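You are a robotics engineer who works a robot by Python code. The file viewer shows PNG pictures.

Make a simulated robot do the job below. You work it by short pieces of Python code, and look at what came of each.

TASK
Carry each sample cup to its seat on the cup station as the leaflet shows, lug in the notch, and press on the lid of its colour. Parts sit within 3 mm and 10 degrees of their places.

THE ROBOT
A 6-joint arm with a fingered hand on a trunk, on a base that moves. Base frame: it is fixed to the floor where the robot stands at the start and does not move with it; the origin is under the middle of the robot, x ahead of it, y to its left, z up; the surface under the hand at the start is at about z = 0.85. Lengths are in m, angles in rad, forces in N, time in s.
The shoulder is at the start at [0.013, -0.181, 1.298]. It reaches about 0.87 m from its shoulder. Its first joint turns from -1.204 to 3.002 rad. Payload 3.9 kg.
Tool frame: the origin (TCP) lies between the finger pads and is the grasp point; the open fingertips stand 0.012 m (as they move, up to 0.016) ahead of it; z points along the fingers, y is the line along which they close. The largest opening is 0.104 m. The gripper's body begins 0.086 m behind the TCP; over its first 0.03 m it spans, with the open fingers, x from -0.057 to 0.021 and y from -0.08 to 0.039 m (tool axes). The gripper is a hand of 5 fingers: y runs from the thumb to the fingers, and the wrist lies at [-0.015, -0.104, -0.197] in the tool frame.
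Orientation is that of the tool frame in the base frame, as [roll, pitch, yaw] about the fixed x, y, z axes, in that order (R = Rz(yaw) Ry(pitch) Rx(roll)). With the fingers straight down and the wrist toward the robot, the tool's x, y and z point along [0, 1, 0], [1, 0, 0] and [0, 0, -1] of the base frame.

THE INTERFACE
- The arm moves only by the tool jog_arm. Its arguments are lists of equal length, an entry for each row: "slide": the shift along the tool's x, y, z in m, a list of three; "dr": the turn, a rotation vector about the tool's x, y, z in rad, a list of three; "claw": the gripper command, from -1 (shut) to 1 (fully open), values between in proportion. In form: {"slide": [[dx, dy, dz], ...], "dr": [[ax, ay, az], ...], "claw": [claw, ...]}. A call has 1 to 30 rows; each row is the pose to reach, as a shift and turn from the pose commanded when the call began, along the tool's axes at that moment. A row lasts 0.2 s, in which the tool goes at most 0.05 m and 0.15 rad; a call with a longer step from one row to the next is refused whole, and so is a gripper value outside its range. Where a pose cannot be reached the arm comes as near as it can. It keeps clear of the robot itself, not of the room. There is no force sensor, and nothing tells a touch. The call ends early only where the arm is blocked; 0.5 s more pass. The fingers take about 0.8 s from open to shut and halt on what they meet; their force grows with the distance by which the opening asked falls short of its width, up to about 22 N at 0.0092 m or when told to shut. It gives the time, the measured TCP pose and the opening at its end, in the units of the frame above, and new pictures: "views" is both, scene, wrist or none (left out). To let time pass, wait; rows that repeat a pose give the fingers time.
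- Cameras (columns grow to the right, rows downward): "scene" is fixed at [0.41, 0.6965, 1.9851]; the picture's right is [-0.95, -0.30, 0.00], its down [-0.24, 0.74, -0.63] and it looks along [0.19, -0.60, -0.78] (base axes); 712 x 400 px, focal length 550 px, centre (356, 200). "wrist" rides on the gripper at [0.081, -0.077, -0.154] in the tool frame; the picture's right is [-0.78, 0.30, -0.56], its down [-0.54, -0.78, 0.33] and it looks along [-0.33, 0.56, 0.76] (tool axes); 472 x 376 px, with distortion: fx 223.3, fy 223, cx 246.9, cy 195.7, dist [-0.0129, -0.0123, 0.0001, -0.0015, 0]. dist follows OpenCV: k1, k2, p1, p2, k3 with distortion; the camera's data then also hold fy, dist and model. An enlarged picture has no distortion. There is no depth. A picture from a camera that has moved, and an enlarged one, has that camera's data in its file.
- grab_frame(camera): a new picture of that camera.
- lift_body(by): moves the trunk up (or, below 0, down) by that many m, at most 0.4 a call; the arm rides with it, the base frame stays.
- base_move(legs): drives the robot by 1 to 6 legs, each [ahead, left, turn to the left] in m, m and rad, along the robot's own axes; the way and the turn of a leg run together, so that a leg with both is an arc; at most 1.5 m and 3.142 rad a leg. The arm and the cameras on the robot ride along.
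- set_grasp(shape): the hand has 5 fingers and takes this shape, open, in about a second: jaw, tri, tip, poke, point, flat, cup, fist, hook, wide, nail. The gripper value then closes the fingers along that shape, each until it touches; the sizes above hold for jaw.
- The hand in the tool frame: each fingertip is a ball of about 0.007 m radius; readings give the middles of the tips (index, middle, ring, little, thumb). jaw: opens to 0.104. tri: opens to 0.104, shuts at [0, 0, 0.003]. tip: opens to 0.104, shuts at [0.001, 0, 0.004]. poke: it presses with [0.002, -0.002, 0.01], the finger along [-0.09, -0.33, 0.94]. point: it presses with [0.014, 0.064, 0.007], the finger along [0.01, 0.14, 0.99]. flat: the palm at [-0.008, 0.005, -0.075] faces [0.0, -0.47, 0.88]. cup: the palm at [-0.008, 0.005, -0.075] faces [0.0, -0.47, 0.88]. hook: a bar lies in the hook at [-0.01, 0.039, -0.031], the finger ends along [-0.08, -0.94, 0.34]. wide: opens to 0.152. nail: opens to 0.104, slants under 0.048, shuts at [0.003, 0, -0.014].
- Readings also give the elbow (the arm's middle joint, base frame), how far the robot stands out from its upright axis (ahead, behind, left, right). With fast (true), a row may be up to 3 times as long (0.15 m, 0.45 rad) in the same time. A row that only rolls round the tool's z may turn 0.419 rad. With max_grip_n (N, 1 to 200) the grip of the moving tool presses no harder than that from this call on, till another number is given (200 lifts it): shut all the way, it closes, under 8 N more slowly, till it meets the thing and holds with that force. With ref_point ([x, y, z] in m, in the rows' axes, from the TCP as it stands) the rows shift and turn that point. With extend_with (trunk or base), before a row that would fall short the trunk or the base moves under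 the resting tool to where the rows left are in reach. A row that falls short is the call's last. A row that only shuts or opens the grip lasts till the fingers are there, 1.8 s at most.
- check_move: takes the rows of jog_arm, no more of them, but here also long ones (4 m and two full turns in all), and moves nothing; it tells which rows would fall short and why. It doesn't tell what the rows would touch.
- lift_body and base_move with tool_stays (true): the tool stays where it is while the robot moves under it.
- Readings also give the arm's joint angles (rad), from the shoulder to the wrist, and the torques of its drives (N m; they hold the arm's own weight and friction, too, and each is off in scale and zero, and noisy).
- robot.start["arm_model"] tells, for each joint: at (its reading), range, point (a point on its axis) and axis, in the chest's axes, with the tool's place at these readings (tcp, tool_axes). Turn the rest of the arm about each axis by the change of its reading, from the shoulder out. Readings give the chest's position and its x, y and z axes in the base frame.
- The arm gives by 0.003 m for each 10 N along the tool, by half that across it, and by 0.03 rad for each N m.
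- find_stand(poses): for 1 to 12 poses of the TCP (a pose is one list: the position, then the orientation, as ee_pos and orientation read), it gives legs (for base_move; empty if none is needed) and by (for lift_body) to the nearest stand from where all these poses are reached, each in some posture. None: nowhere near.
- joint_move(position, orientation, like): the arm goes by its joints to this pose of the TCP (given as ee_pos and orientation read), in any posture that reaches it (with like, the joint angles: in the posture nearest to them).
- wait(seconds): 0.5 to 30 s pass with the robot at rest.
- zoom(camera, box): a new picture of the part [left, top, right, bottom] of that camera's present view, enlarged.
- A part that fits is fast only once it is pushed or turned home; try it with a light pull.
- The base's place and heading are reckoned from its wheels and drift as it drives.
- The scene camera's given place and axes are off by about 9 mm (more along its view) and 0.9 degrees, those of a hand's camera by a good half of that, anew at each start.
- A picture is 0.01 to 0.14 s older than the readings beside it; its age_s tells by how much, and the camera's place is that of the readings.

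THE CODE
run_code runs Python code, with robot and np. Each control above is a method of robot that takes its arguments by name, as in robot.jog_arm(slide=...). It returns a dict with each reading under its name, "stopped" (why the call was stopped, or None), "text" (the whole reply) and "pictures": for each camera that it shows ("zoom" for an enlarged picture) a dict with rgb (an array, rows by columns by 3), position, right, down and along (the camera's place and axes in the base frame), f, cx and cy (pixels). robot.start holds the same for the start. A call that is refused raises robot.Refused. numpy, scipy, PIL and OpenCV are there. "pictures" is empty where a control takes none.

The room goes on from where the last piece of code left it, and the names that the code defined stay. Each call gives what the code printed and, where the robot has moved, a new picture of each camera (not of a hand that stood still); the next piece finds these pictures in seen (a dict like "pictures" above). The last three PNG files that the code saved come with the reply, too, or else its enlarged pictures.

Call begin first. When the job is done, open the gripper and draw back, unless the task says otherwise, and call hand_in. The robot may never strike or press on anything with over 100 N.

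Request:
begin()

```text
The code runs in /workdir/runs/start0.
time_s: 0.0
ee_pos: [0.5345, -0.4682, 1.0659]
orientation: [-3.139, -0.002, 1.572]
width: 0.1034
shape: jaw
fingertips: [[0.0059, 0.0585, 0.0031], [-0.0113, 0.0586, 0.0033], [-0.0276, 0.0586, 0.0], [-0.0429, 0.0567, -0.0195], [0.0, -0.0588, 0.0025]]
joint angles: [-0.675, 2.267, 0.0, 1.702, 1.696, -0.185, 0.581]
joint torques: [12.91, 9.18, 0.66, -4.51, -0.64, 0.54, 0.07]
elbow: [0.1722, -0.437, 1.4437]
trunk travel left (down, up): [-0.4, 0.057]
robot x, y, heading: [0.0007, -0.0005, 0.005]
stands out: [0.611, 0.284, 0.284, 0.531]
chest position: [-0.0266, -0.0047, 1.2964]
chest axes: [[0.9999, 0.0, -0.0108], [0.0, 1.0, 0.0038], [0.0108, -0.0038, 0.9999]]
at 0 s; pictures: scene, wrist
```

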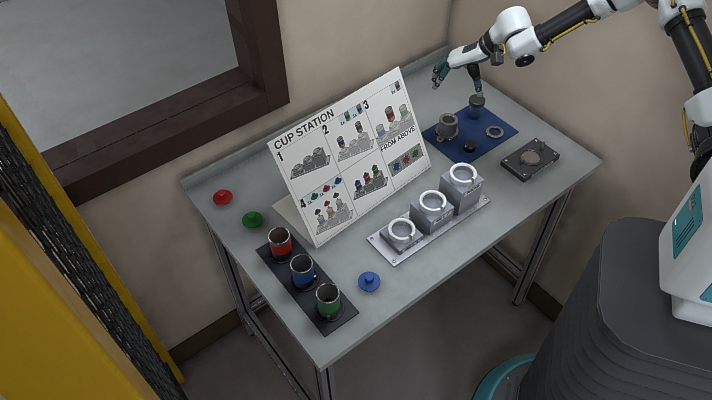

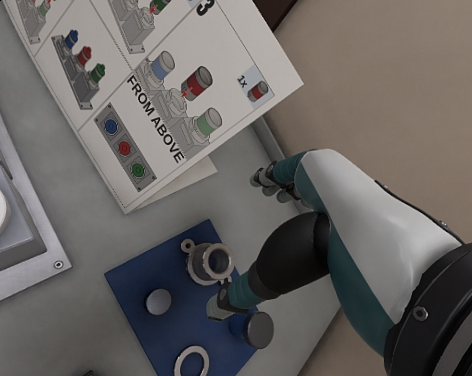

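```python
import json
from PIL import Image
print({k:v for k,v in robot.start.items() if k not in('pictures','text')})
for k,p in robot.start['pictures'].items():
    print(k,{a:b for a,b in p.items() if a!='rgb'})
r=robot.zoom(camera='scene',box=[260,60,440,250]); print(r['text']); Image.fromarray(r['pictures']['zoom']['rgb']).save('a.png')
r=robot.zoom(camera='scene',box=[360,150,500,270]); Image.fromarray(r['pictures']['zoom']['rgb']).save('b.png')
r=robot.zoom(camera='scene',box=[200,180,400,345]); Image.fromarray(r['pictures']['zoom']['rgb']).save('c.png')
print(r['pictures']['zoom']['rgb'].shape)
```

```text
{'stopped': None, 'time_s': 0.0, 'ee_pos': [0.5345, -0.4682, 1.0659], 'orientation': [-3.139, -0.002, 1.572], 'width': 0.1034, 'shape': 'jaw', 'fingertips': [[0.0059, 0.0585, 0.0031], [-0.0113, 0.0586, 0.0033], [-0.0276, 0.0586, 0.0], [-0.0429, 0.0567, -0.0195], [0.0, -0.0588, 0.0025]], 'joint angles': [-0.675, 2.267, 0.0, 1.702, 1.696, -0.185, 0.581], 'joint torques': [12.91, 9.18, 0.66, -4.51, -0.64, 0.54, 0.07], 'elbow': [0.1722, -0.437, 1.4437], 'trunk travel left (down, up)': [-0.4, 0.057], 'robot x, y, heading': [0.0007, -0.0005, 0.005], 'stands out': [0.611, 0.284, 0.284, 0.531], 'chest position': [-0.0266, -0.0047, 1.2964], 'chest axes': [[0.9999, 0.0, -0.0108], [0.0, 1.0, 0.0038], [0.0108, -0.0038, 0.9999]], 'arm_model': {'at': [-0.67597, 2.26806, 0.0, 1.70135, 1.69594, -0.18518, 0.58207], 'range': [[-1.15192, 2.96706], [-0.40143, 2.56563], [0.0, 0.0], [0.03491, 2.51327], [-2.86234, 2.86234], [-2.00713, 2.00713], [-3.00197, 3.00197]], 'point': [[0.0387, -0.1066, 0.0015], [0.0387, -0.1763, 0.0017], [0.0785, -0.2523, 0.0518], [0.1948, -0.4295, 0.1499], [0.2797, -0.4427, 0.096], [0.4553, -0.4741, -0.0242], [0.4889, -0.4744, -0.0677]], 'axis': [[0.0, -1.0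, 0.0038], [-0.7807, 0.0024, 0.6249], [0.0, 0.0, 0.0], [0.4791, 0.6443, 0.5961], [0.7218, 0.0971, -0.6852], [0.4357, -0.833, 0.3409], [0.6105, -0.0049, -0.792]], 'slides': [False, False, False, False, False, False, False], 'tcp': [0.5619, -0.4604, -0.2204], 'tool_axes': [[-0.0004, 1.0, -0.0064], [0.9999, 0.0005, 0.0109], [0.0109, -0.0064, -0.9999]]}}
scene {'position': array([0.41  , 0.6965, 1.9851]), 'right': array([-0.9525, -0.3045,  0.    ]), 'down': array([-0.236 ,  0.7383, -0.6318]), 'along': array([ 0.1924, -0.6018, -0.7752]), 'f': 549.5, 'cx': 356.0, 'cy': 200.0, 'age_s': 0.094}
wrist {'position': array([ 0.4577, -0.3884,  1.2202]), 'right': array([ 0.2955, -0.7775,  0.5553]), 'down': array([-0.7775, -0.5335, -0.3331]), 'along': array([ 0.5551, -0.3333, -0.762 ]), 'f': 223.3, 'cx': 246.9, 'cy': 195.7, 'fy': 223.0, 'dist': array([-0.0129, -0.0123,  0.0001, -0.0015,  0.    ]), 'model': 'radial', 'age_s': 0.031}
2.11 times; it has an f, cx and cy of its own
(400, 712, 3)
at 0 s; pictures: a.png, b.png, c.png
```

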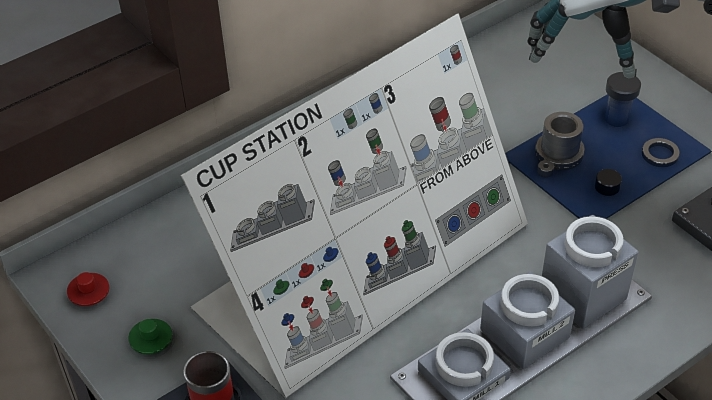

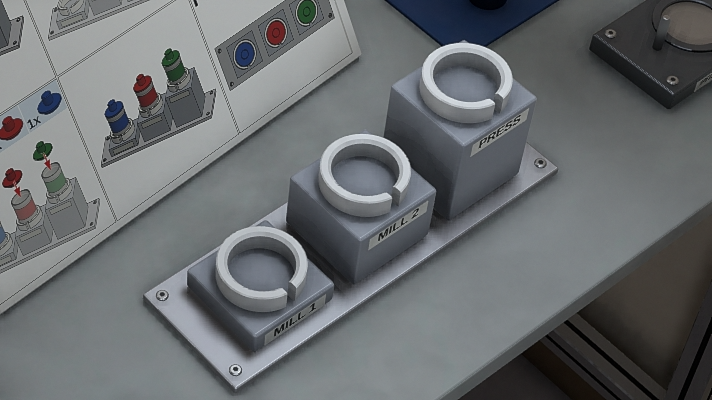

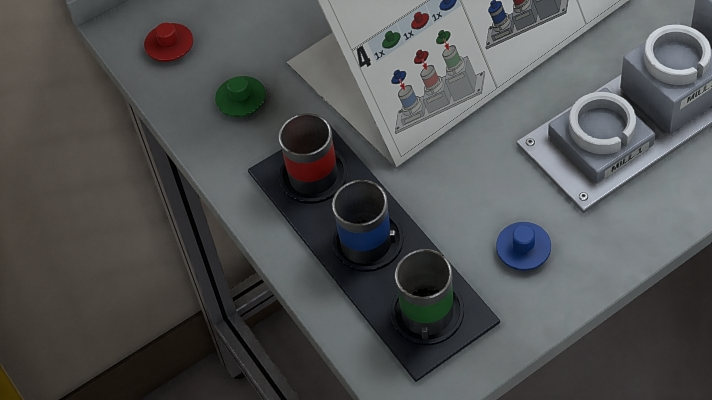

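```python
def zm(cam,box,name=None):
    r=robot.zoom(camera=cam,box=box); p=r['pictures']['zoom']
    if name: Image.fromarray(p['rgb']).save(name)
    return p
a=zm('scene',[310,80,428,160],'a.png')
b=zm('scene',[290,160,408,240],'b.png')
c=zm('scene',[245,220,363,325],'c.png')
```

```text
at 0 s; pictures: a.png, b.png, c.png
```

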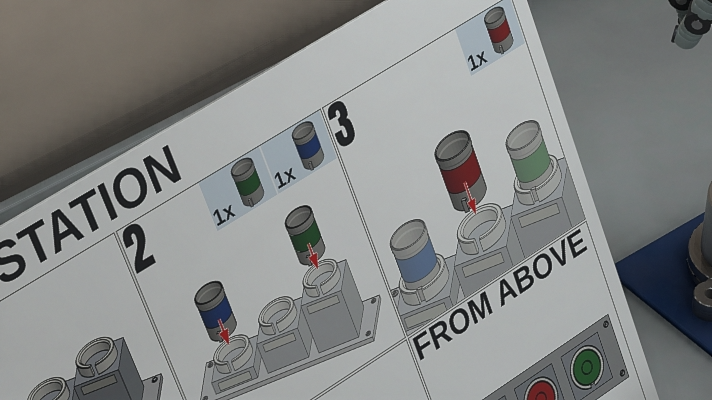

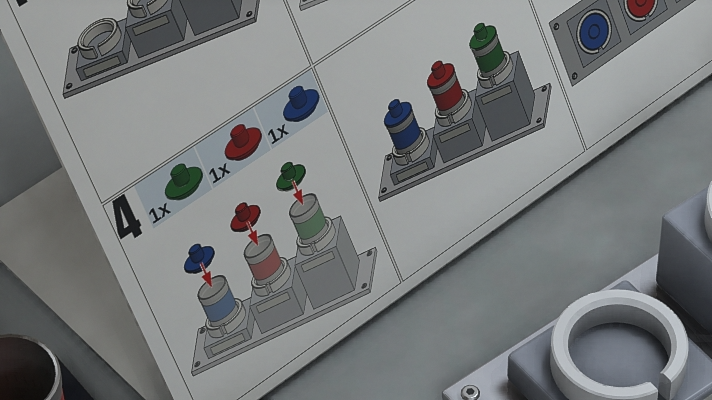

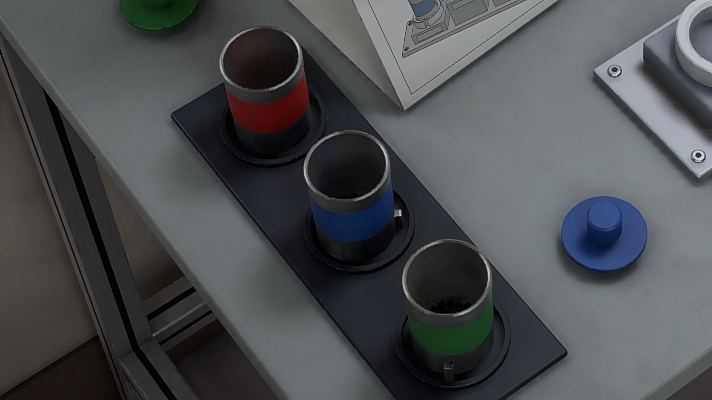

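```python
import cv2
from scipy.spatial.transform import Rotation as Rot
np.set_printoptions(precision=4,suppress=True,linewidth=150)
def ray(p,u,v):
    if 'dist' in p and p.get('dist') is not None:
        K=np.array([[p['f'],0,p['cx']],[0,p.get('fy',p['f']),p['cy']],[0,0,1.]])
        x,y=cv2.undistortPoints(np.array([[[u,v]]],float),K,np.array(p['dist'],float))[0,0]
    else:
        x=(u-p['cx'])/p['f']; y=(v-p['cy'])/p.get('fy',p['f'])
    d=np.array(p['along'])+x*np.array(p['right'])+y*np.array(p['down'])
    return np.array(p['position']),d/np.linalg.norm(d)
def bp(p,u,v,z):
    o,d=ray(p,u,v); return o+d*(z-o[2])/d[2]
def proj(p,X):
    X=np.atleast_2d(X)-np.array(p['position'])
    c=np.stack([X@p['right'],X@p['down'],X@p['along']],1)
    x=c[:,0]/c[:,2];y=c[:,1]/c[:,2]
    if p.get('dist') is not None:
        k1,k2,p1,p2,k3=p['dist']; r2=x*x+y*y; s=1+k1*r2+k2*r2**2+k3*r2**3
        x,y=x*s+2*p1*x*y+p2*(r2+2*x*x), y*s+p1*(r2+2*y*y)+2*p2*x*y
    return np.stack([p['f']*x+p['cx'],p.get('fy',p['f'])*y+p['cy']],1)
S=robot.start['pictures']['scene']
for n,(u,v,z) in dict(redlid=(223,197,.855),greenlid=(252,219,.855),bluelid=(369,281,.855),redcup=(281,252,.855),bluecup=(304,279,.855),greencup=(329,309,.855),
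  st1=(367,238,.855),st2=(392,266,.855),st3=(490,200,.855),t1=(181,180,.85),t2=(318,369,.85),t3=(603,160,.85),t4=(449,50,.85),leaf1=(316,247,.85),leaf2=(431,169,.85),leaf3=(272,206,.85)).items():
    print(n,bp(S,u,v,z))
print({k:v for k,v in c.items() if k!='rgb'})
```

```text
redlid [ 1.0312 -0.0827  0.855 ]
greenlid [ 0.9268 -0.0389  0.855 ]
bluelid [0.5858 0.0455 0.855 ]
redcup [0.8161 0.0328 0.855 ]
bluecup [0.7344 0.0873 0.855 ]
greencup [0.6514 0.1438 0.855 ]
st1 [ 0.6267 -0.072   0.855 ]
st2 [ 0.545  -0.0113  0.855 ]
st3 [ 0.3519 -0.2891  0.855 ]
t1 [ 1.1711 -0.1058  0.85  ]
t2 [0.6274 0.2824 0.85  ]
t3 [ 0.0698 -0.537   0.85  ]
t4 [ 0.5901 -0.9134  0.85  ]
leaf1 [ 0.7406 -0.0105  0.85  ]
leaf2 [ 0.5262 -0.3549  0.85  ]
leaf3 [ 0.8968 -0.0977  0.85  ]
{'position': array([0.41  , 0.6965, 1.9851]), 'right': array([-0.9525, -0.3045,  0.    ]), 'down': array([-0.236 ,  0.7383, -0.6318]), 'along': array([ 0.1924, -0.6018, -0.7752]), 'f': 2093.3, 'cx': 554.1, 'cy': -76.2, 'age_s': 0.094}
at 0 s; pictures: none, as the robot has not moved
```

```python
def Rz(a): return Rot.from_euler('z',a).as_matrix()
R0=np.array([[0,1,0],[1,0,0],[0,0,-1.]])
def Rd(psi_deg): return Rz(np.radians(psi_deg))@R0
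def rpy(R): return Rot.from_matrix(R).as_euler('xyz')
def pose(p,R): return [float(x) for x in list(p)+list(rpy(R))]
rings=[bp(S,402,230,.895),bp(S,433,201,.93),bp(S,463,173,.965)]
print(rings)
P=dict(s1=pose([*rings[0][:2],.95],Rd(-35)),s3=pose([*rings[2][:2],1.06],Rd(-35)),
 g=pose([.651,.144,.92],Rd(-35)),b=pose([.734,.087,.92],Rd(0)),r=pose([.816,.033,.92],Rd(0)),bl=pose([.586,.045,.87],Rd(-20)),gl=pose([.927,-.039,.87],Rd(-20)),rl=pose([1.031,-.083,.87],Rd(-20)))
for ks in (['s1','s3'],['s1','s3','g','b','r','bl'],['gl'],['rl'],['gl','rl'],list(P)):
    r=robot.find_stand(poses=[P[k] for k in ks]); print(ks,r['text'])
```

```text
[array([ 0.5443, -0.0938,  0.895 ]), array([ 0.4895, -0.1775,  0.93  ]), array([ 0.4354, -0.2595,  0.965 ])]
['s1', 's3'] legs: [[0.0, 0.075, 0.0]]
by: 0.0
['s1', 's3', 'g', 'b', 'r', 'bl'] legs: None
by: None
['gl'] legs: [[0.3, 0.15, 0.0]]
by: -0.1
['rl'] legs: [[0.375, 0.075, 0.0]]
by: -0.2
['gl', 'rl'] legs: [[0.375, 0.075, 0.0]]
by: -0.2
['s1', 's3', 'g', 'b', 'r', 'bl', 'gl', 'rl'] legs: None
by: None
at 0 s; pictures: scene, wrist
```

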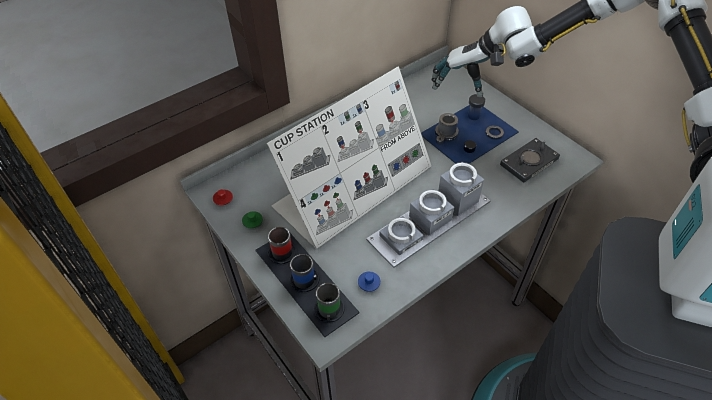

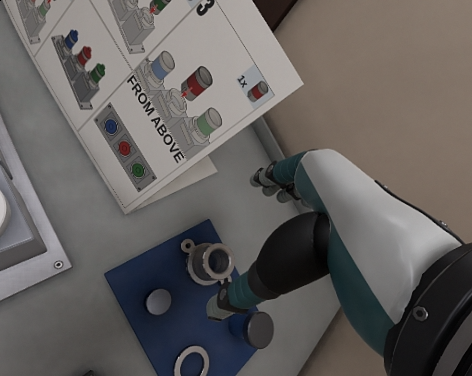

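```python
from scipy.optimize import least_squares
AM=robot.start['arm_model']
q0=np.array(AM['at']); AX=np.array(AM['axis']); PT=np.array(AM['point']); RG=np.array(AM['range'])
JI=[0,1,3,4,5,6]
def fk_chest(q):
    R=np.eye(3); t=np.zeros(3); pts=[]
    for i in JI:
        pts.append(R@PT[i]+t)
        Ri=Rot.from_rotvec(AX[i]/np.linalg.norm(AX[i])*(q[i]-q0[i])).as_matrix()
        t=t+R@(PT[i]-Ri@PT[i]); R=R@Ri
    return R@np.array(AM['tcp'])+t, R@np.array(AM['tool_axes']).T, pts
def ik(p,R,cp,cR,qs):
    pc=cR.T@(np.array(p)-cp); Rc=cR.T@R
    def f(x):
        q=np.zeros(7); q[JI]=x
        a,b,_=fk_chest(q)
        return np.r_[a-pc,0.2*Rot.from_matrix(b@Rc.T).as_rotvec()]
    x0=np.clip(np.array(qs)[JI],RG[JI,0]+1e-3,RG[JI,1]-1e-3)
    s=least_squares(f,x0,bounds=(RG[JI,0],RG[JI,1]),max_nfev=60)
    q=np.zeros(7); q[JI]=s.x
    return q,np.linalg.norm(s.fun)
class St: pass
G=St(); G.r=robot.start; G.claw=1.0
def RR(r): return Rot.from_euler('xyz',r['orientation']).as_matrix()
G.p=np.array(G.r['ee_pos']); G.R=RR(G.r)
def upd(r,resync=False):
    G.r=r
    if r.get('stopped'): print('STOPPED:',r['stopped'])
    if resync or r.get('stopped'):
        G.p=np.array(r['ee_pos']); G.R=RR(r)
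    return r
def mp(): return np.array(G.r['ee_pos'])
def mR(): return RR(G.r)
def chest(): return np.array(G.r['chest position']), np.array(G.r['chest axes']).T
def rows_to(p,R,step=0.03,astep=0.10,p0=None,Ra=None):
    p0=G.p if p0 is None else p0; Ra=G.R if Ra is None else Ra
    d=np.array(p)-p0; rv=Rot.from_matrix(Ra.T@R).as_rotvec()
    n=max(1,int(np.ceil(max(np.linalg.norm(d)/step,np.linalg.norm(rv)/astep))))
    return [(p0+d*(k/n),Ra@Rot.from_rotvec(rv*k/n).as_matrix()) for k in range(1,n+1)]
def mkrows(W,claw):
    return dict(slide=[(G.R.T@(p-G.p)).tolist() for p,R in W],dr=[Rot.from_matrix(G.R.T@R).as_rotvec().tolist() for p,R in W],claw=[float(claw)]*len(W))
def run(W,claw=None,**kw):
    if claw is not None: G.claw=claw
    for i in range(0,len(W),30):
        w=W[i:i+30]
        r=robot.jog_arm(**mkrows(w,G.claw),**kw)
        G.p,G.R=np.array(w[-1][0]),w[-1][1]
        upd(r)
        e=np.linalg.norm(mp()-G.p)
        if r.get('stopped') or e>0.008:
            print('short by',e,r['text'][:600]); G.p=mp(); G.R=mR(); return False
    return True
def go(p,R=None,step=0.03,astep=0.10,claw=None,**kw):
    return run(rows_to(p,G.R if R is None else R,step,astep),claw,**kw)
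def chk(p,R):
    W=rows_to(p,R,0.06,0.2)[:30]
    return robot.check_move(**mkrows(W,G.claw))['text']
def st():
    r=G.r; print('t',r['time_s'],'p',mp(),'err mm',(mp()-G.p)*1000,'rot err deg',np.degrees(Rot.from_matrix(mR()@G.R.T).as_rotvec()),'w',r['width'],'q',r['joint angles'],'chest',r['chest position'],'base',r['robot x, y, heading'])
cp,cR=chest()
print(cR@fk_chest(q0)[0]+cp, fk_chest(q0)[2])
for u,v in [(612,220),(598,260),(598,310),(700,222),(640,365)]:
    print([bp(S,u,v,z) for z in (.9,1.0,1.1)])
print(bp(S,180,378,0),bp(S,500,365,0.2),bp(S,475,395,0.2))
print(chk([0.45,-0.2,1.2],Rd(0)))
print(chk([0.45,0.0,1.2],Rd(20)))
```

```text
[ 0.5329 -0.4643  1.0682] [array([ 0.0387, -0.1066,  0.0015]), array([ 0.0387, -0.1763,  0.0017]), array([ 0.1948, -0.4295,  0.1499]), array([ 0.2797, -0.4427,  0.096 ]), array([ 0.4553, -0.4741, -0.0242]), array([ 0.4889, -0.4744, -0.0677])]
[array([ 0.0566, -0.2779,  0.9   ]), array([ 0.0892, -0.1881,  1.    ]), array([ 0.1218, -0.0983,  1.1   ])]
[array([ 0.085 , -0.1458,  0.9   ]), array([ 0.1149, -0.0682,  1.    ]), array([0.1449, 0.0095, 1.1   ])]
[array([ 0.0799, -0.0112,  0.9   ]), array([0.1103, 0.054 , 1.    ]), array([0.1407, 0.1192, 1.1   ])]
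[array([-0.1503, -0.3376,  0.9   ]), array([-0.0987, -0.2423,  1.    ]), array([-0.047, -0.147,  1.1  ])]
[array([-0.0069,  0.0921,  0.9   ]), array([0.0315, 0.1478, 1.    ]), array([0.0699, 0.2035, 1.1   ])]
[1.263  0.1594 0.    ] [ 0.1731 -0.1543  0.2   ] [ 0.2356 -0.0282  0.2   ]
would fall short: row 6 (row 6: joint 2 at its end (1 is at the shoulder); short by 0.05 m and 0.0 rad; no clear posture reaches the last pose from here; it does with the base 0.071 m ahead and 0.071 to the left; it does with the tool turned by [0.262, 0.0, 0.0] rad about the base axes; with extend_with the robot looks for a place from which the rows are in reach)
fingertips at the last pose, as now bent (base frame): [[0.506, -0.192, 1.197], [0.507, -0.209, 1.196], [0.507, -0.226, 1.2], [0.505, -0.241, 1.219], [0.389, -0.198, 1.198]]
would fall short: row 5, 6, 7, 8, 9 (row 5: joint 2 at its end (1 is at the shoulder); short by 0.018 m and 0.017 rad; no clear posture reaches the last pose from here; it does with the base 0.0 m ahead and 0.2 to the left; it does with the tool turned by [0.471, -0.227, 0.0] rad about the base axes; with extend_with the robot looks for a place from which the rows are in reach)
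fingertips at the last pose, as now bent (base frame): [[0.501, 0.028, 1.197], [0.507, 0.012, 1.196], [0.513, -0.004, 1.2], [0.516, -0.019, 1.219], [0.393, -0.018, 1.198]]
at 0 s; pictures: scene, wrist
```

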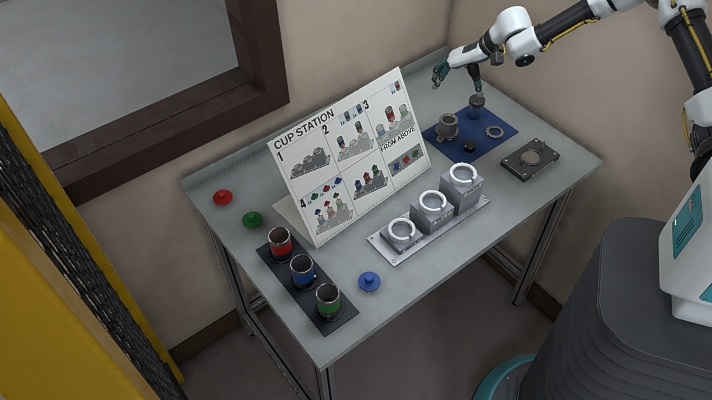

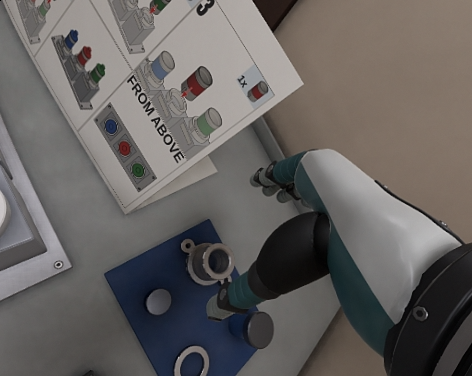

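```python
AXn=AX/np.maximum(np.linalg.norm(AX,axis=1,keepdims=True),1e-9)
def skew(a): return np.array([[0,-a[2],a[1]],[a[2],0,-a[0]],[-a[1],a[0],0]])
KK=[skew(a) for a in AXn]; K2=[k@k for k in KK]
TA=np.array(AM['tool_axes']).T; TC=np.array(AM['tcp'])
def fkJ(q):
    R=np.eye(3); t=np.zeros(3); pts=[]; axs=[]
    for i in JI:
        pts.append(R@PT[i]+t); axs.append(R@AXn[i])
        a=q[i]-q0[i]; Ri=np.eye(3)+np.sin(a)*KK[i]+(1-np.cos(a))*K2[i]
        t=t+R@(PT[i]-Ri@PT[i]); R=R@Ri
    p=R@TC+t; pts=np.array(pts); axs=np.array(axs)
    return p,R@TA,np.vstack([np.cross(axs,p-pts).T,0.2*axs.T]),pts
def ikf(pc,Rc,qs,it=40):
    q=np.array(qs,float)
    for k in range(it):
        p,R,J,_=fkJ(q)
        e=np.r_[pc-p,0.2*cv2.Rodrigues(Rc@R.T)[0].ravel()]
        n=np.linalg.norm(e)
        if n<3e-4: break
        dq=J.T@np.linalg.solve(J@J.T+(1e-5+0.05*n*n)*np.eye(6),e)
        m=np.abs(dq).max()
        if m>0.4: dq*=0.4/m
        q[JI]=np.clip(q[JI]+dq,RG[JI,0]+0.03,RG[JI,1]-0.03)
    return q,n
import time
t=time.time()
cp0=np.array([-0.0266,-0.0047,1.2964])
for z in (0.92,1.10):
  print('z',z)
  for x in (0.3,0.4,0.5,0.6,0.7):
    line=''
    for y in (0.1,0.0,-0.1,-0.2,-0.3,-0.4,-0.5,-0.6):
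        ok=[]
        for psi in range(-120,181,20):
            q,n=ikf(np.array([x,y,z])-cp0,Rd(psi),q0,25)
            if n<1e-3: ok.append(psi)
        line+=f' {y:+.1f}:'+(f'[{min(ok):4d},{max(ok):4d}]#{len(ok):2d}' if ok else '      --      ')
    print(x,line)
print(time.time()-t)
```

```text
z 0.92
0.3  +0.1:      --       +0.0:      --       -0.1:      --       -0.2:[  40,  40]# 1 -0.3:[ -20,  80]# 3 -0.4:[ -80, 100]# 3 -0.5:[-100, 100]# 4 -0.6:[-120,  80]# 4
0.4  +0.1:      --       +0.0:      --       -0.1:      --       -0.2:      --       -0.3:[ -40,  80]# 7 -0.4:[ -60,  20]# 5 -0.5:[-100,  80]# 8 -0.6:[-100,  40]# 7
0.5  +0.1:      --       +0.0:      --       -0.1:      --       -0.2:      --       -0.3:      --       -0.4:[ -40,  20]# 3 -0.5:      --       -0.6:      --      
0.6  +0.1:      --       +0.0:      --       -0.1:      --       -0.2:      --       -0.3:      --       -0.4:      --       -0.5:      --       -0.6:      --      
0.7  +0.1:      --       +0.0:      --       -0.1:      --       -0.2:      --       -0.3:      --       -0.4:      --       -0.5:      --       -0.6:      --      
z 1.1
0.3  +0.1:      --       +0.0:      --       -0.1:      --       -0.2:[ 100, 100]# 1 -0.3:[ 100, 120]# 2 -0.4:[ 120, 180]# 4 -0.5:[ 140, 160]# 2 -0.6:[  80,  80]# 1
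0.4  +0.1:      --       +0.0:      --       -0.1:      --       -0.2:[  20, 100]# 3 -0.3:[   0,  40]# 2 -0.4:[ -80,  80]# 5 -0.5:[-120,  60]# 4 -0.6:[-120,  40]# 4
0.5  +0.1:      --       +0.0:      --       -0.1:      --       -0.2:      --       -0.3:[ -20,  20]# 3 -0.4:[ -40,  20]# 4 -0.5:[ -80,   0]# 5 -0.6:[-100, -20]# 5
0.6  +0.1:      --       +0.0:      --       -0.1:      --       -0.2:      --       -0.3:      --       -0.4:[  20,  40]# 2 -0.5:[  20,  20]# 1 -0.6:      --      
0.7  +0.1:      --       +0.0:      --       -0.1:      --       -0.2:      --       -0.3:      --       -0.4:      --       -0.5:      --       -0.6:      --      
11.56686019897461
at 0 s; pictures: none, as the robot has not moved
```

```python
rng=np.random.default_rng(0)
def allik(pc,Rc,n=30):
    sols=[]
    for k in range(n):
        qs=np.zeros(7); qs[JI]=rng.uniform(RG[JI,0],RG[JI,1])
        q,e=ikf(pc,Rc,qs,50)
        if e<1e-3 and not any(np.abs(q-s).max()<0.1 for s in sols): sols.append(q)
    return sols
for x,y,z,psi in [(.5,-.2,.92,0),(.5,-.2,1.1,0),(.5,-.2,.92,40),(.5,-.2,.92,80),(.4,-.2,.92,40),(.5,-.4,.92,0),(.5,0,.92,40),(.4,0,.92,60),(.6,-.3,.95,0),(.4,-.4,.92,-40),(.4,-.4,.92,40),(.4,-.4,.92,80)]:
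    print((x,y,z,psi))
    for s in allik(np.array([x,y,z])-cp0,Rd(psi),25): print('    ',s,'elbow',fkJ(s)[3][2]+cp0)
# wrist distance range
for e in (0.035,0.5,1,1.5,2,2.5):
    q=q0.copy(); q[3]=e; P_=fkJ(q)[3]; print(e,np.linalg.norm(P_[4]-P_[1]),np.linalg.norm(P_[5]-P_[1]))
```

```text
(0.5, -0.2, 0.92, 0)
     [ 0.2493 -0.1052  0.      1.8679 -0.0945 -1.4709 -0.0288] elbow [ 0.1226 -0.1474  0.9865]
(0.5, -0.2, 1.1, 0)
(0.5, -0.2, 0.92, 40)
     [ 0.321   0.1418  0.      1.8243  0.5395 -1.6017 -0.5366] elbow [ 0.1442 -0.2289  0.9969]
     [ 0.339   0.43    0.      1.5466 -2.3018  1.3849  2.4624] elbow [ 0.1406 -0.32    1.025 ]
(0.5, -0.2, 0.92, 80)
     [ 0.5161  0.2074  0.      1.5523  0.8781 -1.8665 -1.1297] elbow [ 0.1982 -0.2501  1.0316]
     [ 0.5473  0.3759  0.      1.1882 -2.1616  1.7     1.7131] elbow [ 0.1981 -0.3034  1.0514]
(0.4, -0.2, 0.92, 40)
     [ 0.0389  0.6262  0.      1.8981 -2.1743  1.3001  2.6483] elbow [ 0.0527 -0.3759  1.032 ]
     [ 0.0218  0.2324  0.      2.1981  0.6018 -1.6208 -0.4193] elbow [ 0.0493 -0.2584  0.9771]
(0.5, -0.4, 0.92, 0)
     [ 0.2014  0.5885  0.      1.7397  0.5559 -1.2693  0.0993] elbow [ 0.0967 -0.3657  1.0351]
     [-1.1091  2.4507  0.      1.4058 -1.7787 -0.1213 -2.0419] elbow [ 0.2536 -0.3916  1.386 ]
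(0.5, 0, 0.92, 40)
(0.4, 0, 0.92, 60)
     [ 0.1465 -0.1191  0.      1.8944 -2.7035  1.6823  2.2227] elbow [ 0.09   -0.1429  0.9773]
(0.6, -0.3, 0.95, 0)
     [ 0.5656  0.1831  0.      1.4624  0.1888 -1.3851 -0.0182] elbow [ 0.2121 -0.2422  1.0398]
(0.4, -0.4, 0.92, -40)
     [-1.0008  2.057   0.      2.1125  0.2842 -0.8944  2.422 ] elbow [ 0.1583 -0.4734  1.3577]
     [-0.0799  1.044   0.      1.9482 -2.6444  1.3463 -2.0837] elbow [ 0.0288 -0.4677  1.1309]
     [-0.0849  0.5295  0.      2.0643  0.0521 -1.5091  0.8818] elbow [ 0.0179 -0.3492  1.0116]
(0.4, -0.4, 0.92, 40)
     [-0.9497  2.2128  0.      1.5906 -2.7065 -0.3936 -1.934 ] elbow [ 0.1905 -0.4458  1.3903]
     [-0.9387  1.8475  0.      1.6926  0.0366  0.2924  1.244 ] elbow [ 0.1026 -0.4993  1.3287]
     [-0.1901  1.1614  0.      1.898   1.4239 -0.9315 -0.504 ] elbow [ 0.0167 -0.4851  1.1642]
     [-0.1043  1.094   0.      1.4638 -1.4971  1.0034  2.1505] elbow [ 0.0262 -0.4756  1.145 ]
(0.4, -0.4, 0.92, 80)
     [ 0.2828  0.8684  0.      1.1375 -1.6757  1.6577  1.4463] elbow [ 0.1007 -0.4344  1.1021]
     [ 0.2223  0.8824  0.      1.5895  1.5241 -1.6461 -1.2787] elbow [ 0.0878 -0.4373  1.1006]
0.035 0.639029211867577 0.6927915456661966
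0.5 0.6476301621434106 0.698386244782639
1 0.6180511428328946 0.6626459670341704
1.5 0.5500802540427542 0.5858773735863625
2 0.44795944696989426 0.4729354990523983
2.5 0.31808658916280197 0.33109689769713935
at 0 s; pictures: none, as the robot has not moved
```

```python
def bfk(Q):
    N=len(Q); R=np.tile(np.eye(3),(N,1,1)); t=np.zeros((N,3)); pts=[];axs=[]
    for i in JI:
        pts.append(R@PT[i]+t); axs.append(R@AXn[i])
        a=(Q[:,i]-q0[i])[:,None,None]; Ri=np.eye(3)+np.sin(a)*KK[i]+(1-np.cos(a))*K2[i]
        t=t+np.einsum('nij,nj->ni',R,PT[i]-Ri@PT[i]); R=R@Ri
    p=R@TC+t; pts=np.stack(pts,1); axs=np.stack(axs,1)
    J=np.concatenate([np.cross(axs,p[:,None]-pts),0.2*axs],2).transpose(0,2,1)
    return p,R@TA,J,pts
def bik(Pc,Rc,Q,it=50,mg=0.04):
    Q=np.array(Q,float).copy(); lo=RG[JI,0]+mg; hi=RG[JI,1]-mg
    for k in range(it):
        p,R,J,_=bfk(Q)
        e=np.concatenate([Pc-p,0.2*Rot.from_matrix(Rc@R.transpose(0,2,1)).as_rotvec()],1)
        n=np.linalg.norm(e,axis=1)
        A=J@J.transpose(0,2,1)+(1e-6+0.05*n*n)[:,None,None]*np.eye(6)
        dq=np.einsum('nji,nj->ni',J,np.linalg.solve(A,e[...,None])[...,0])
        m=np.abs(dq).max(1,keepdims=True); dq*=np.minimum(1,0.3/np.maximum(m,1e-9))
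        Q[:,JI]=np.clip(Q[:,JI]+dq,lo,hi)
    return Q,n,np.linalg.svd(J,compute_uv=False)[:,-1]
seeds=dict(down=[0.25,0.4,0,1.8,0.5,-1.4,-0.1],downflip=[0.2,0.7,0,1.55,-2.0,1.3,2.2],up=list(q0))
xs=(0.3,0.4,0.5,0.6,0.7); ys=(0.1,0.0,-0.1,-0.2,-0.3,-0.4,-0.5,-0.6); psis=np.arange(-150,181,10)
def wmap(seed,z):
    g=[(x,y,s) for x in xs for y in ys for s in psis]
    Pc=np.array([[x,y,z] for x,y,s in g])-cp0; Rc=np.array([Rd(s) for x,y,s in g])
    Q,n,sv=bik(Pc,Rc,np.tile(seed,(len(g),1)))
    ok=(n<1e-3).reshape(len(xs),len(ys),-1)
    for i,x in enumerate(xs):
        print(x,' '.join((f'[{psis[o].min():4d},{psis[o].max():4d}]{o.sum():2d}' if o.any() else '      --     ') for o in ok[i]))
for nme in ('down','up'):
  for z in (0.87,0.97,1.07,1.17):
    print(nme,z,ys); wmap(seeds[nme],z)
```

```text
down 0.87 (0.1, 0.0, -0.1, -0.2, -0.3, -0.4, -0.5, -0.6)
0.3       --            --      [  50,  80] 4 [ -10, 100]12 [-100, 110]22 [-100, 120]15 [-110, 110]13 [-130,  90]13
0.4       --            --      [  30,  80] 6 [-110,  90]14 [-100, 100]21 [-110, 100]22 [-120, 100]23 [-150,  40]20
0.5       --      [  70, 140] 8 [  10, 170]12 [-120, 100]23 [-120, 100]23 [-150,  90]25 [-130,  50]19 [-100,  10]12
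0.6       --      [  40,  80] 5 [ -30,  80]12 [ -90,  80]18 [-100,  60]17 [ -90,  40]14 [ -70,  10] 9       --     
0.7       --            --      [ -20,  20] 5 [ -30,  20] 6 [ -30,   0] 4       --            --            --     
down 0.97 (0.1, 0.0, -0.1, -0.2, -0.3, -0.4, -0.5, -0.6)
0.3       --            --            --      [  80, 100] 3 [ -80, 120] 8 [ -60, 120] 4 [  90, 110] 3 [-120,  90] 5
0.4       --            --      [  40,  40] 1 [ -10,  80]10 [ -80,  90]18 [ -70,  90]12 [ -90,  80]10 [-120,  60]12
0.5       --      [  80,  80] 1 [  20,  70] 6 [ -90,  80]18 [ -90,  80]18 [-100,  80]19 [-140,  70]22 [-120,  30]16
0.6       --      [  50, 100] 6 [   0, 100]11 [-110,  90]21 [-110,  80]20 [-110,  50]17 [ -90,  20]12 [ -60, -20] 5
0.7       --      [  10,  40] 4 [ -40,  40] 9 [ -50,  40]10 [ -60,  20] 9 [ -40,   0] 5       --            --     
down 1.07 (0.1, 0.0, -0.1, -0.2, -0.3, -0.4, -0.5, -0.6)
0.3       --            --            --      [  90, 100] 2 [ 100, 120] 3 [ 120, 120] 1 [-130, 110] 3 [  80,  80] 1
0.4       --            --            --      [  40,  70] 4 [ -10,  90] 9 [ -40,  90] 5 [ -60,  80] 5 [ -90,  60] 6
0.5       --            --            --      [ -70,  40]11 [ -60,  70]14 [ -60,  70]14 [ -90,  60]16 [-130,  30]17
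0.6       --      [  50, 110] 7 [   0,  80] 9 [ -90,  70]17 [-100,  90]20 [-110,  60]18 [-100,  30]14 [ -70, -10] 7
0.7       --      [  20,  50] 4 [ -50,  50]11 [ -60,  50]12 [ -60,  30]10 [ -50,  10] 7       --            --     
down 1.17 (0.1, 0.0, -0.1, -0.2, -0.3, -0.4, -0.5, -0.6)
0.3       --            --            --      [  90, 100] 2 [ 100, 110] 2 [ 110, 110] 1       --            --     
0.4       --            --            --            --      [  10,  80] 8 [  60,  80] 3 [  50,  60] 2 [ -70,  40] 3
0.5       --            --            --            --            --      [ -10,  50] 7 [ -50,  40]10 [-120,  30]16
0.6       --      [  50,  70] 3 [   0,  40] 5 [ -70,  40]12 [ -70,  50]13 [-110,  60]18 [-100,  30]14 [ -70, -10] 7
0.7       --      [  20,  50] 4 [ -50,  50]11 [ -60,  40]11 [ -60,  30]10 [ -50,   0] 6       --            --     
up 0.87 (0.1, 0.0, -0.1, -0.2, -0.3, -0.4, -0.5, -0.6)
0.3       --            --            --            --      [  20,  60] 3 [ -30, 100] 6 [ -90, 110]11 [-100,  90]10
0.4       --            --            --            --            --      [  20,  30] 2 [  10,  10] 1       --     
0.5       --            --            --            --            --            --            --            --     
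0.6       --            --            --            --            --            --            --            --     
0.7       --            --            --            --            --            --            --            --     
up 0.97 (0.1, 0.0, -0.1, -0.2, -0.3, -0.4, -0.5, -0.6)
0.3       --            --            --      [  70,  70] 1 [  90, 100] 2 [ -90, 160] 9 [-120, 150] 8 [-150,  90] 8
0.4       --            --            --      [   0,  90] 7 [ -40,  40] 9 [ -80,  40] 8 [-120,  80]13 [-120,  60]12
0.5       --            --            --            --      [ -10,  70] 5 [ -50,  50]10 [ -80,  20]10 [ -70, -20] 6
0.6       --            --            --            --            --            --            --            --     
0.7       --            --            --            --            --            --            --            --     
up 1.07 (0.1, 0.0, -0.1, -0.2, -0.3, -0.4, -0.5, -0.6)
0.3       --            --            --      [  90, 100] 2 [ 100, 120] 3 [ 120, 170] 5 [-130, 170] 7 [-150, 130] 4
0.4       --            --            --      [  10, 100] 7 [ -10,  50] 5 [ -80,  80] 8 [-130,  80]12 [-150,  60]12
0.5       --            --            --            --      [ -20,  90] 9 [ -50,  10] 7 [ -80,  10]10 [-100, -10]10
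0.6       --            --            --            --            --      [  20,  40] 3 [ -30,  10] 2       --     
0.7       --            --            --            --            --            --            --            --     
up 1.17 (0.1, 0.0, -0.1, -0.2, -0.3, -0.4, -0.5, -0.6)
0.3       --            --      [  80,  80] 1 [  90, 100] 2 [ 100, 110] 2 [-110, 170] 7 [-140, 170] 8 [-150, 140] 6
0.4       --            --            --      [  30, 100] 2 [  10,  50] 5 [ -80,  60] 6 [-120,  60] 9 [-150,  40]11
0.5       --            --            --            --      [ -10,  10] 3 [ -40,  20] 7 [ -70,  10] 9 [-100,   0]11
0.6       --            --            --            --            --      [  40,  50] 2       --            --     
0.7       --            --            --            --            --            --            --            --
at 0 s; pictures: none, as the robot has not moved
```

```python
print(chk([0.42,-0.45,1.15],Rd(0)))
ok=go([0.50,-0.47,1.13],Rd(0)); st()
ok=ok and go([0.41,-0.42,1.15],Rd(0)); st()
print(chk([0.38,-0.38,1.15],Rd(70)))
print(chk([0.32,-0.40,1.15],Rd(100)))
```

```text
would fall short: row 2, 3 (row 2: the arm can't take that pose from this posture; short by 0.005 m and 0.0 rad; the last pose is in reach with the trunk moved by -0.15 m; with extend_with the robot looks for a place from which the rows are in reach)
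fingertips at the last pose, as now bent (base frame): [[0.476, -0.442, 1.148], [0.477, -0.459, 1.147], [0.477, -0.476, 1.151], [0.475, -0.491, 1.17], [0.359, -0.448, 1.149]]
t 1.8 p [ 0.4955 -0.4678  1.1285] err mm [-4.5  2.2 -1.5] rot err deg [0.1145 0.1486 0.0691] w 0.104 q [-0.328, 2.063, 0.0, 1.848, 1.618, -0.511, 0.517] chest [-0.0271, -0.0052, 1.2962] base [0.0007, -0.0005, 0.005]
STOPPED: stopped in row 2: the arm was blocked; the commanded pose is now the measured one
short by 0.0 time_s: 3.1
ee_pos: [0.4906, -0.4625, 1.131]
orientation: [-3.133, -0.005, 1.571]
width: 0.1041
shape: jaw
fingertips: [[0.0059, 0.0585, 0.0031], [-0.0113, 0.0586, 0.0033], [-0.0276, 0.0586, 0.0], [-0.0429, 0.0567, -0.0195], [0.0, -0.0588, 0.0025]]
joint angles: [-0.298, 2.04, 0.0, 1.878, 1.58, -0.548, 0.545]
joint torques: [11.34, 13.39, 0.59, -2.64, -1.14, 0.57, 0.08]
elbow: [0.0856, -0.4784, 1.4306]
out of reach, approached as far as the arm can: row 2 (row 2: the arm can't take that pose from this posture; short by 0.006 m and 0.0 rad)
joints allow a turn about the tool's z of: [1.222, 0.0
t 3.1 p [ 0.4906 -0.4625  1.131 ] err mm [0. 0. 0.] rot err deg [0. 0. 0.] w 0.1041 q [-0.298, 2.04, 0.0, 1.878, 1.58, -0.548, 0.545] chest [-0.0276, -0.0059, 1.2968] base [0.0004, -0.0009, 0.005]
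every row is in reach
fingertips at the last pose, as now bent (base frame): [[0.395, -0.322, 1.147], [0.411, -0.327, 1.146], [0.427, -0.333, 1.15], [0.44, -0.34, 1.169], [0.36, -0.434, 1.148]]
would fall short: row 4, 5, 6 (row 4: the arm can't take that pose from this posture; short by 0.012 m and 0.105 rad; another posture of the arm reaches the last pose; with extend_with the robot looks for a place from which the rows are in reach)
fingertips at the last pose, as now bent (base frame): [[0.305, -0.342, 1.147], [0.321, -0.338, 1.146], [0.338, -0.335, 1.15], [0.353, -0.335, 1.169], [0.331, -0.457, 1.148]]
at 3 s; pictures: scene, wrist
```

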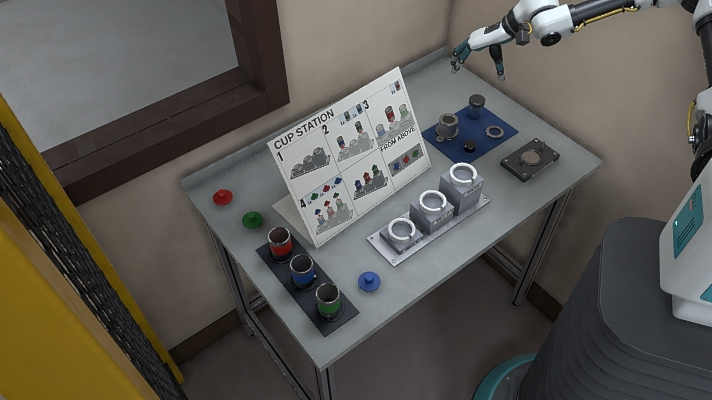

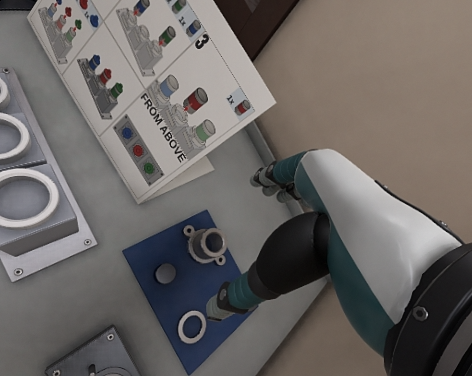

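```python
def tri(obs):
    A=np.zeros((3,3));b=np.zeros(3)
    for p,u,v in obs:
        o,d=ray(p,u,v); M=np.eye(3)-np.outer(d,d); A+=M; b+=M@o
    X=np.linalg.solve(A,b)
    return X
W0=robot.start['pictures']['wrist']; W1=seen['wrist']
nv=np.array([0.827,-0.562,0]); tv=np.array([0.562,0.827,0])
for o in ([(S,399,66),(W0,303,84),(W1,277,103)],[(S,431,169),(W0,126,213),(W1,139,203)],[(S,486,199),(W0,58,265),(W1,87,242)]):
    X=tri(o); print(X,X@nv,X@tv,[proj(p,X)[0]-[u,v] for p,u,v in o])
print(G.r['text'])
zm('scene',[560,0,712,90],'a.png'); zm('scene',[440,240,620,400],'b.png');
```

```text
[ 0.6595 -0.4378  1.1268] 0.7914747994815142 0.008539667444502129 [array([-0.5829, -5.3796]), array([-4.822 ,  1.3287]), array([-7.3099,  2.4708])]
[ 0.5554 -0.3697  0.8507] 0.6670412092865596 0.006417856923682271 [array([-8.9559, -6.1465]), array([-8.0295,  7.7384]), array([-6.803 ,  5.7705])]
[ 0.4373 -0.3348  0.8205] 0.5497942390379779 -0.031139690308564304 [array([-26.4567, -10.5279]), array([-24.006,  25.511]), array([-20.2593,  20.5679])]
time_s: 3.1
ee_pos: [0.4906, -0.4625, 1.131]
orientation: [-3.133, -0.005, 1.571]
width: 0.1041
shape: jaw
fingertips: [[0.0059, 0.0585, 0.0031], [-0.0113, 0.0586, 0.0033], [-0.0276, 0.0586, 0.0], [-0.0429, 0.0567, -0.0195], [0.0, -0.0588, 0.0025]]
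joint angles: [-0.298, 2.04, 0.0, 1.878, 1.58, -0.548, 0.545]
joint torques: [11.34, 13.39, 0.59, -2.64, -1.14, 0.57, 0.08]
elbow: [0.0856, -0.4784, 1.4306]
out of reach, approached as far as the arm can: row 2 (row 2: the arm can't take that pose from this posture; short by 0.006 m and 0.0 rad)
joints allow a turn about the tool's z of: [1.222, 0.0]
trunk travel left (down, up): [-0.4, 0.057]
robot x, y, heading: [0.0004, -0.0009, 0.005]
stands out: [0.567, 0.284, 0.284, 0.556]
chest position: [-0.0276, -0.0059, 1.2968]
chest axes: [[1.0, -0.0007, -0.01], [0.0008, 1.0, 0.0043], [0.01, -0.0043, 0.9999]]
stopped in row 2: the arm was blocked; the commanded pose is now the measured one
at 3 s; pictures: a.png, b.png
```

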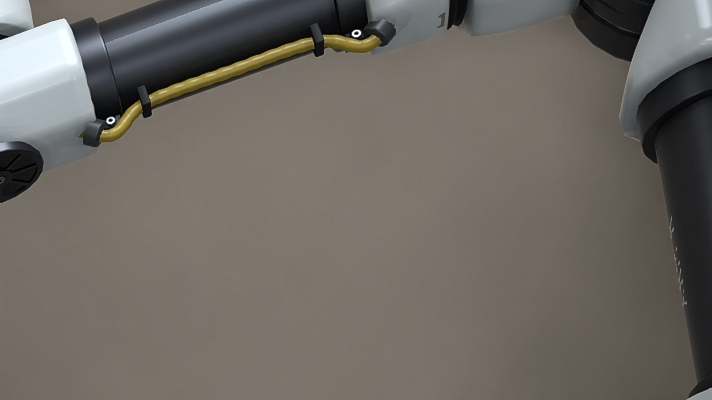

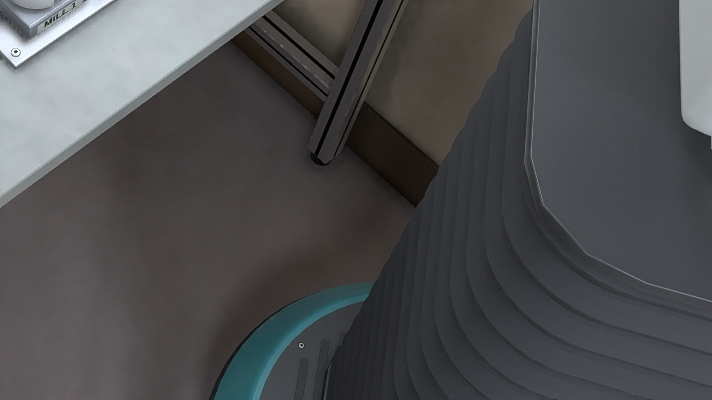

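```python
def bmove(legs,**kw):
    r=robot.base_move(legs=legs,**kw); upd(r,True); st(); return r
r=bmove([[0.06,0.20,0.0]]); print(r['text'])
```

```text
t 5.2 p [ 0.5538 -0.2612  1.1317] err mm [0. 0. 0.] rot err deg [0. 0. 0.] w 0.1041 q [-0.302, 2.047, 0.0, 1.885, 1.569, -0.546, 0.559] chest [0.0344, 0.1923, 1.2965] base [0.0595, 0.1944, -0.002]
time_s: 5.2
ee_pos: [0.5538, -0.2612, 1.1317]
orientation: [-3.134, 0.005, 1.577]
width: 0.1041
shape: jaw
fingertips: [[0.0059, 0.0585, 0.0031], [-0.0113, 0.0586, 0.0033], [-0.0276, 0.0586, 0.0], [-0.0429, 0.0567, -0.0195], [0.0, -0.0588, 0.0025]]
joint angles: [-0.302, 2.047, 0.0, 1.885, 1.569, -0.546, 0.559]
joint torques: [10.12, 11.29, 0.87, -3.64, -0.87, 0.48, 0.0]
elbow: [0.1449, -0.2792, 1.4332]
trunk travel left (down, up): [-0.4, 0.057]
robot x, y, heading: [0.0595, 0.1944, -0.002]
stands out: [0.568, 0.307, 0.284, 0.553]
chest position: [0.0344, 0.1923, 1.2965]
chest axes: [[0.9999, 0.0028, -0.0106], [-0.0027, 1.0, 0.0027], [0.0106, -0.0027, 0.9999]]
at 5 s; pictures: scene, wrist
```

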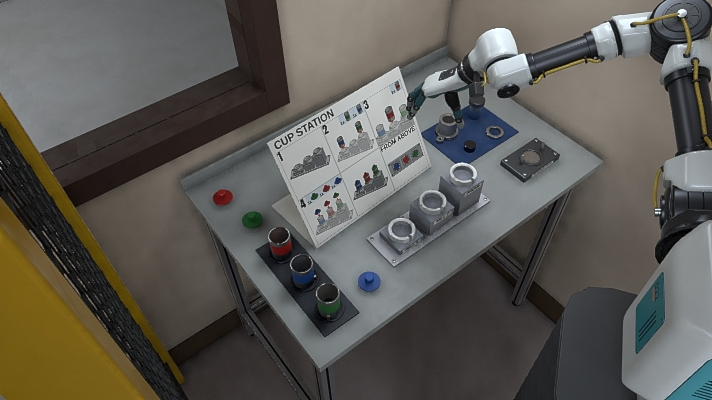

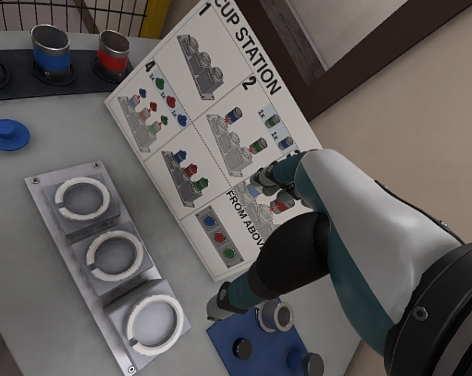

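```python
def predict(W,q=None,verbose=True):
    cp,cR=chest(); q=np.array(G.r['joint angles'] if q is None else q); out=[]
    for p,R in W:
        q1,e=ikf(cR.T@(p-cp),cR.T@R,q,60)
        _,_,J,pts=fkJ(q1); el=cR@pts[2]+cp
        out.append((e,np.abs(q1-q).max(),np.linalg.svd(J,compute_uv=False)[-1],el@nv,el@tv,el[2])); q=q1
    out=np.array(out)
    if verbose: print('max err %.4f max dq %.2f min sv %.3f elbow n max %.2f t min %.2f z min %.2f'%(out[:,0].max(),out[:,1].max(),out[:,2].min(),out[:,3].max(),out[:,4].min(),out[:,5].min()),'q',q)
    return out,q
obs=[]   # wrist pictures with the readings
def snap(tag=None):
    r=robot.grab_frame(camera='wrist'); p=r['pictures']['wrist']
    p=dict(p); p['tp']=mp(); p['tR']=mR(); p['base']=np.array(G.r['robot x, y, heading']); p['tag']=tag
    obs.append(p); return p
snap('a')
T=([0.47,-0.19,1.16],Rd(70))
predict(rows_to(*T)); t=chk(*T); print(t)
if t.startswith('every'): go(*T); st(); snap('b')
```

```text
max err 0.0318 max dq 0.20 min sv 0.019 elbow n max 0.28 t min -0.15 z min 1.43 q [-0.3159  2.2595  0.      1.6391  2.8323 -1.0348 -1.4791]
would fall short: row 7 (row 7: joint 4 at its end (1 is at the shoulder); short by 0.008 m and 0.087 rad; another posture of the arm reaches the last pose; with extend_with the robot looks for a place from which the rows are in reach)
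fingertips at the last pose, as now bent (base frame): [[0.484, -0.134, 1.157], [0.5, -0.139, 1.156], [0.516, -0.145, 1.16], [0.53, -0.152, 1.179], [0.449, -0.246, 1.158]]
at 5 s; pictures: scene, wrist
```

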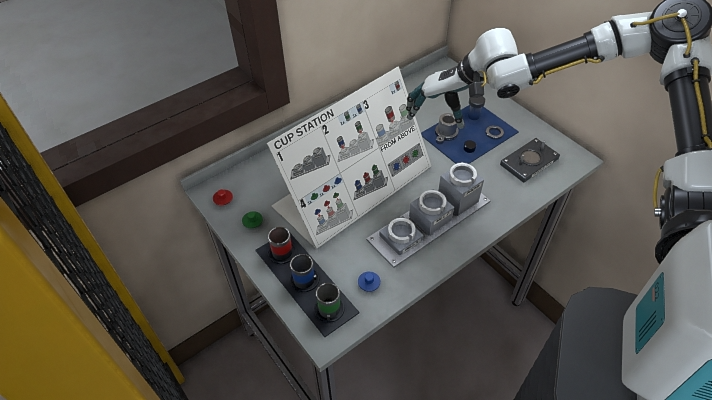

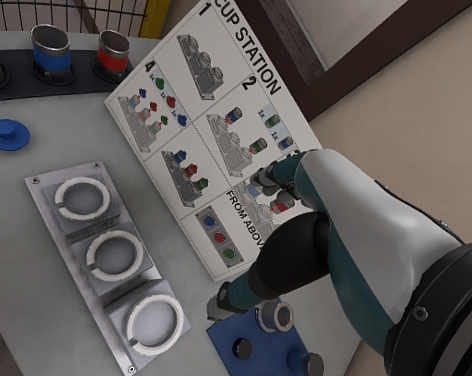

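```python
T=([0.50,-0.21,1.16],Rd(45))
predict(rows_to(*T)); t=chk(*T); print(t)
if t.startswith('every'):
    go(*T); st(); Image.fromarray(snap('b')['rgb']).save('a.png')
    bmove([[0,0,0.6]]); snap('c')
```

```text
max err 0.0000 max dq 0.21 min sv 0.019 elbow n max 0.28 t min -0.15 z min 1.43 q [-0.2249  2.1591  0.      1.7392  2.6549 -0.7751 -0.9331]
every row is in reach
fingertips at the last pose, as now bent (base frame): [[0.536, -0.165, 1.157], [0.549, -0.177, 1.156], [0.561, -0.189, 1.16], [0.57, -0.201, 1.179], [0.458, -0.252, 1.158]]
t 7.3 p [ 0.5017 -0.211   1.1602] err mm [ 1.7 -1.   0.2] rot err deg [ 0.2265 -0.1457 -0.0686] w 0.1041 q [-0.211, 2.161, 0.0, 1.756, 2.641, -0.768, -0.913] chest [0.0343, 0.1914, 1.2962] base [0.0594, 0.1943, -0.003]
t 9.5 p [0.6555 0.1159 1.1602] err mm [0. 0. 0.] rot err deg [0. 0. 0.] w 0.1041 q [-0.213, 2.161, 0.0, 1.756, 2.641, -0.768, -0.911] chest [0.0414, 0.1761, 1.2958] base [0.064, 0.1946, 0.615]
at 10 s; pictures: scene, wrist, a.png
```

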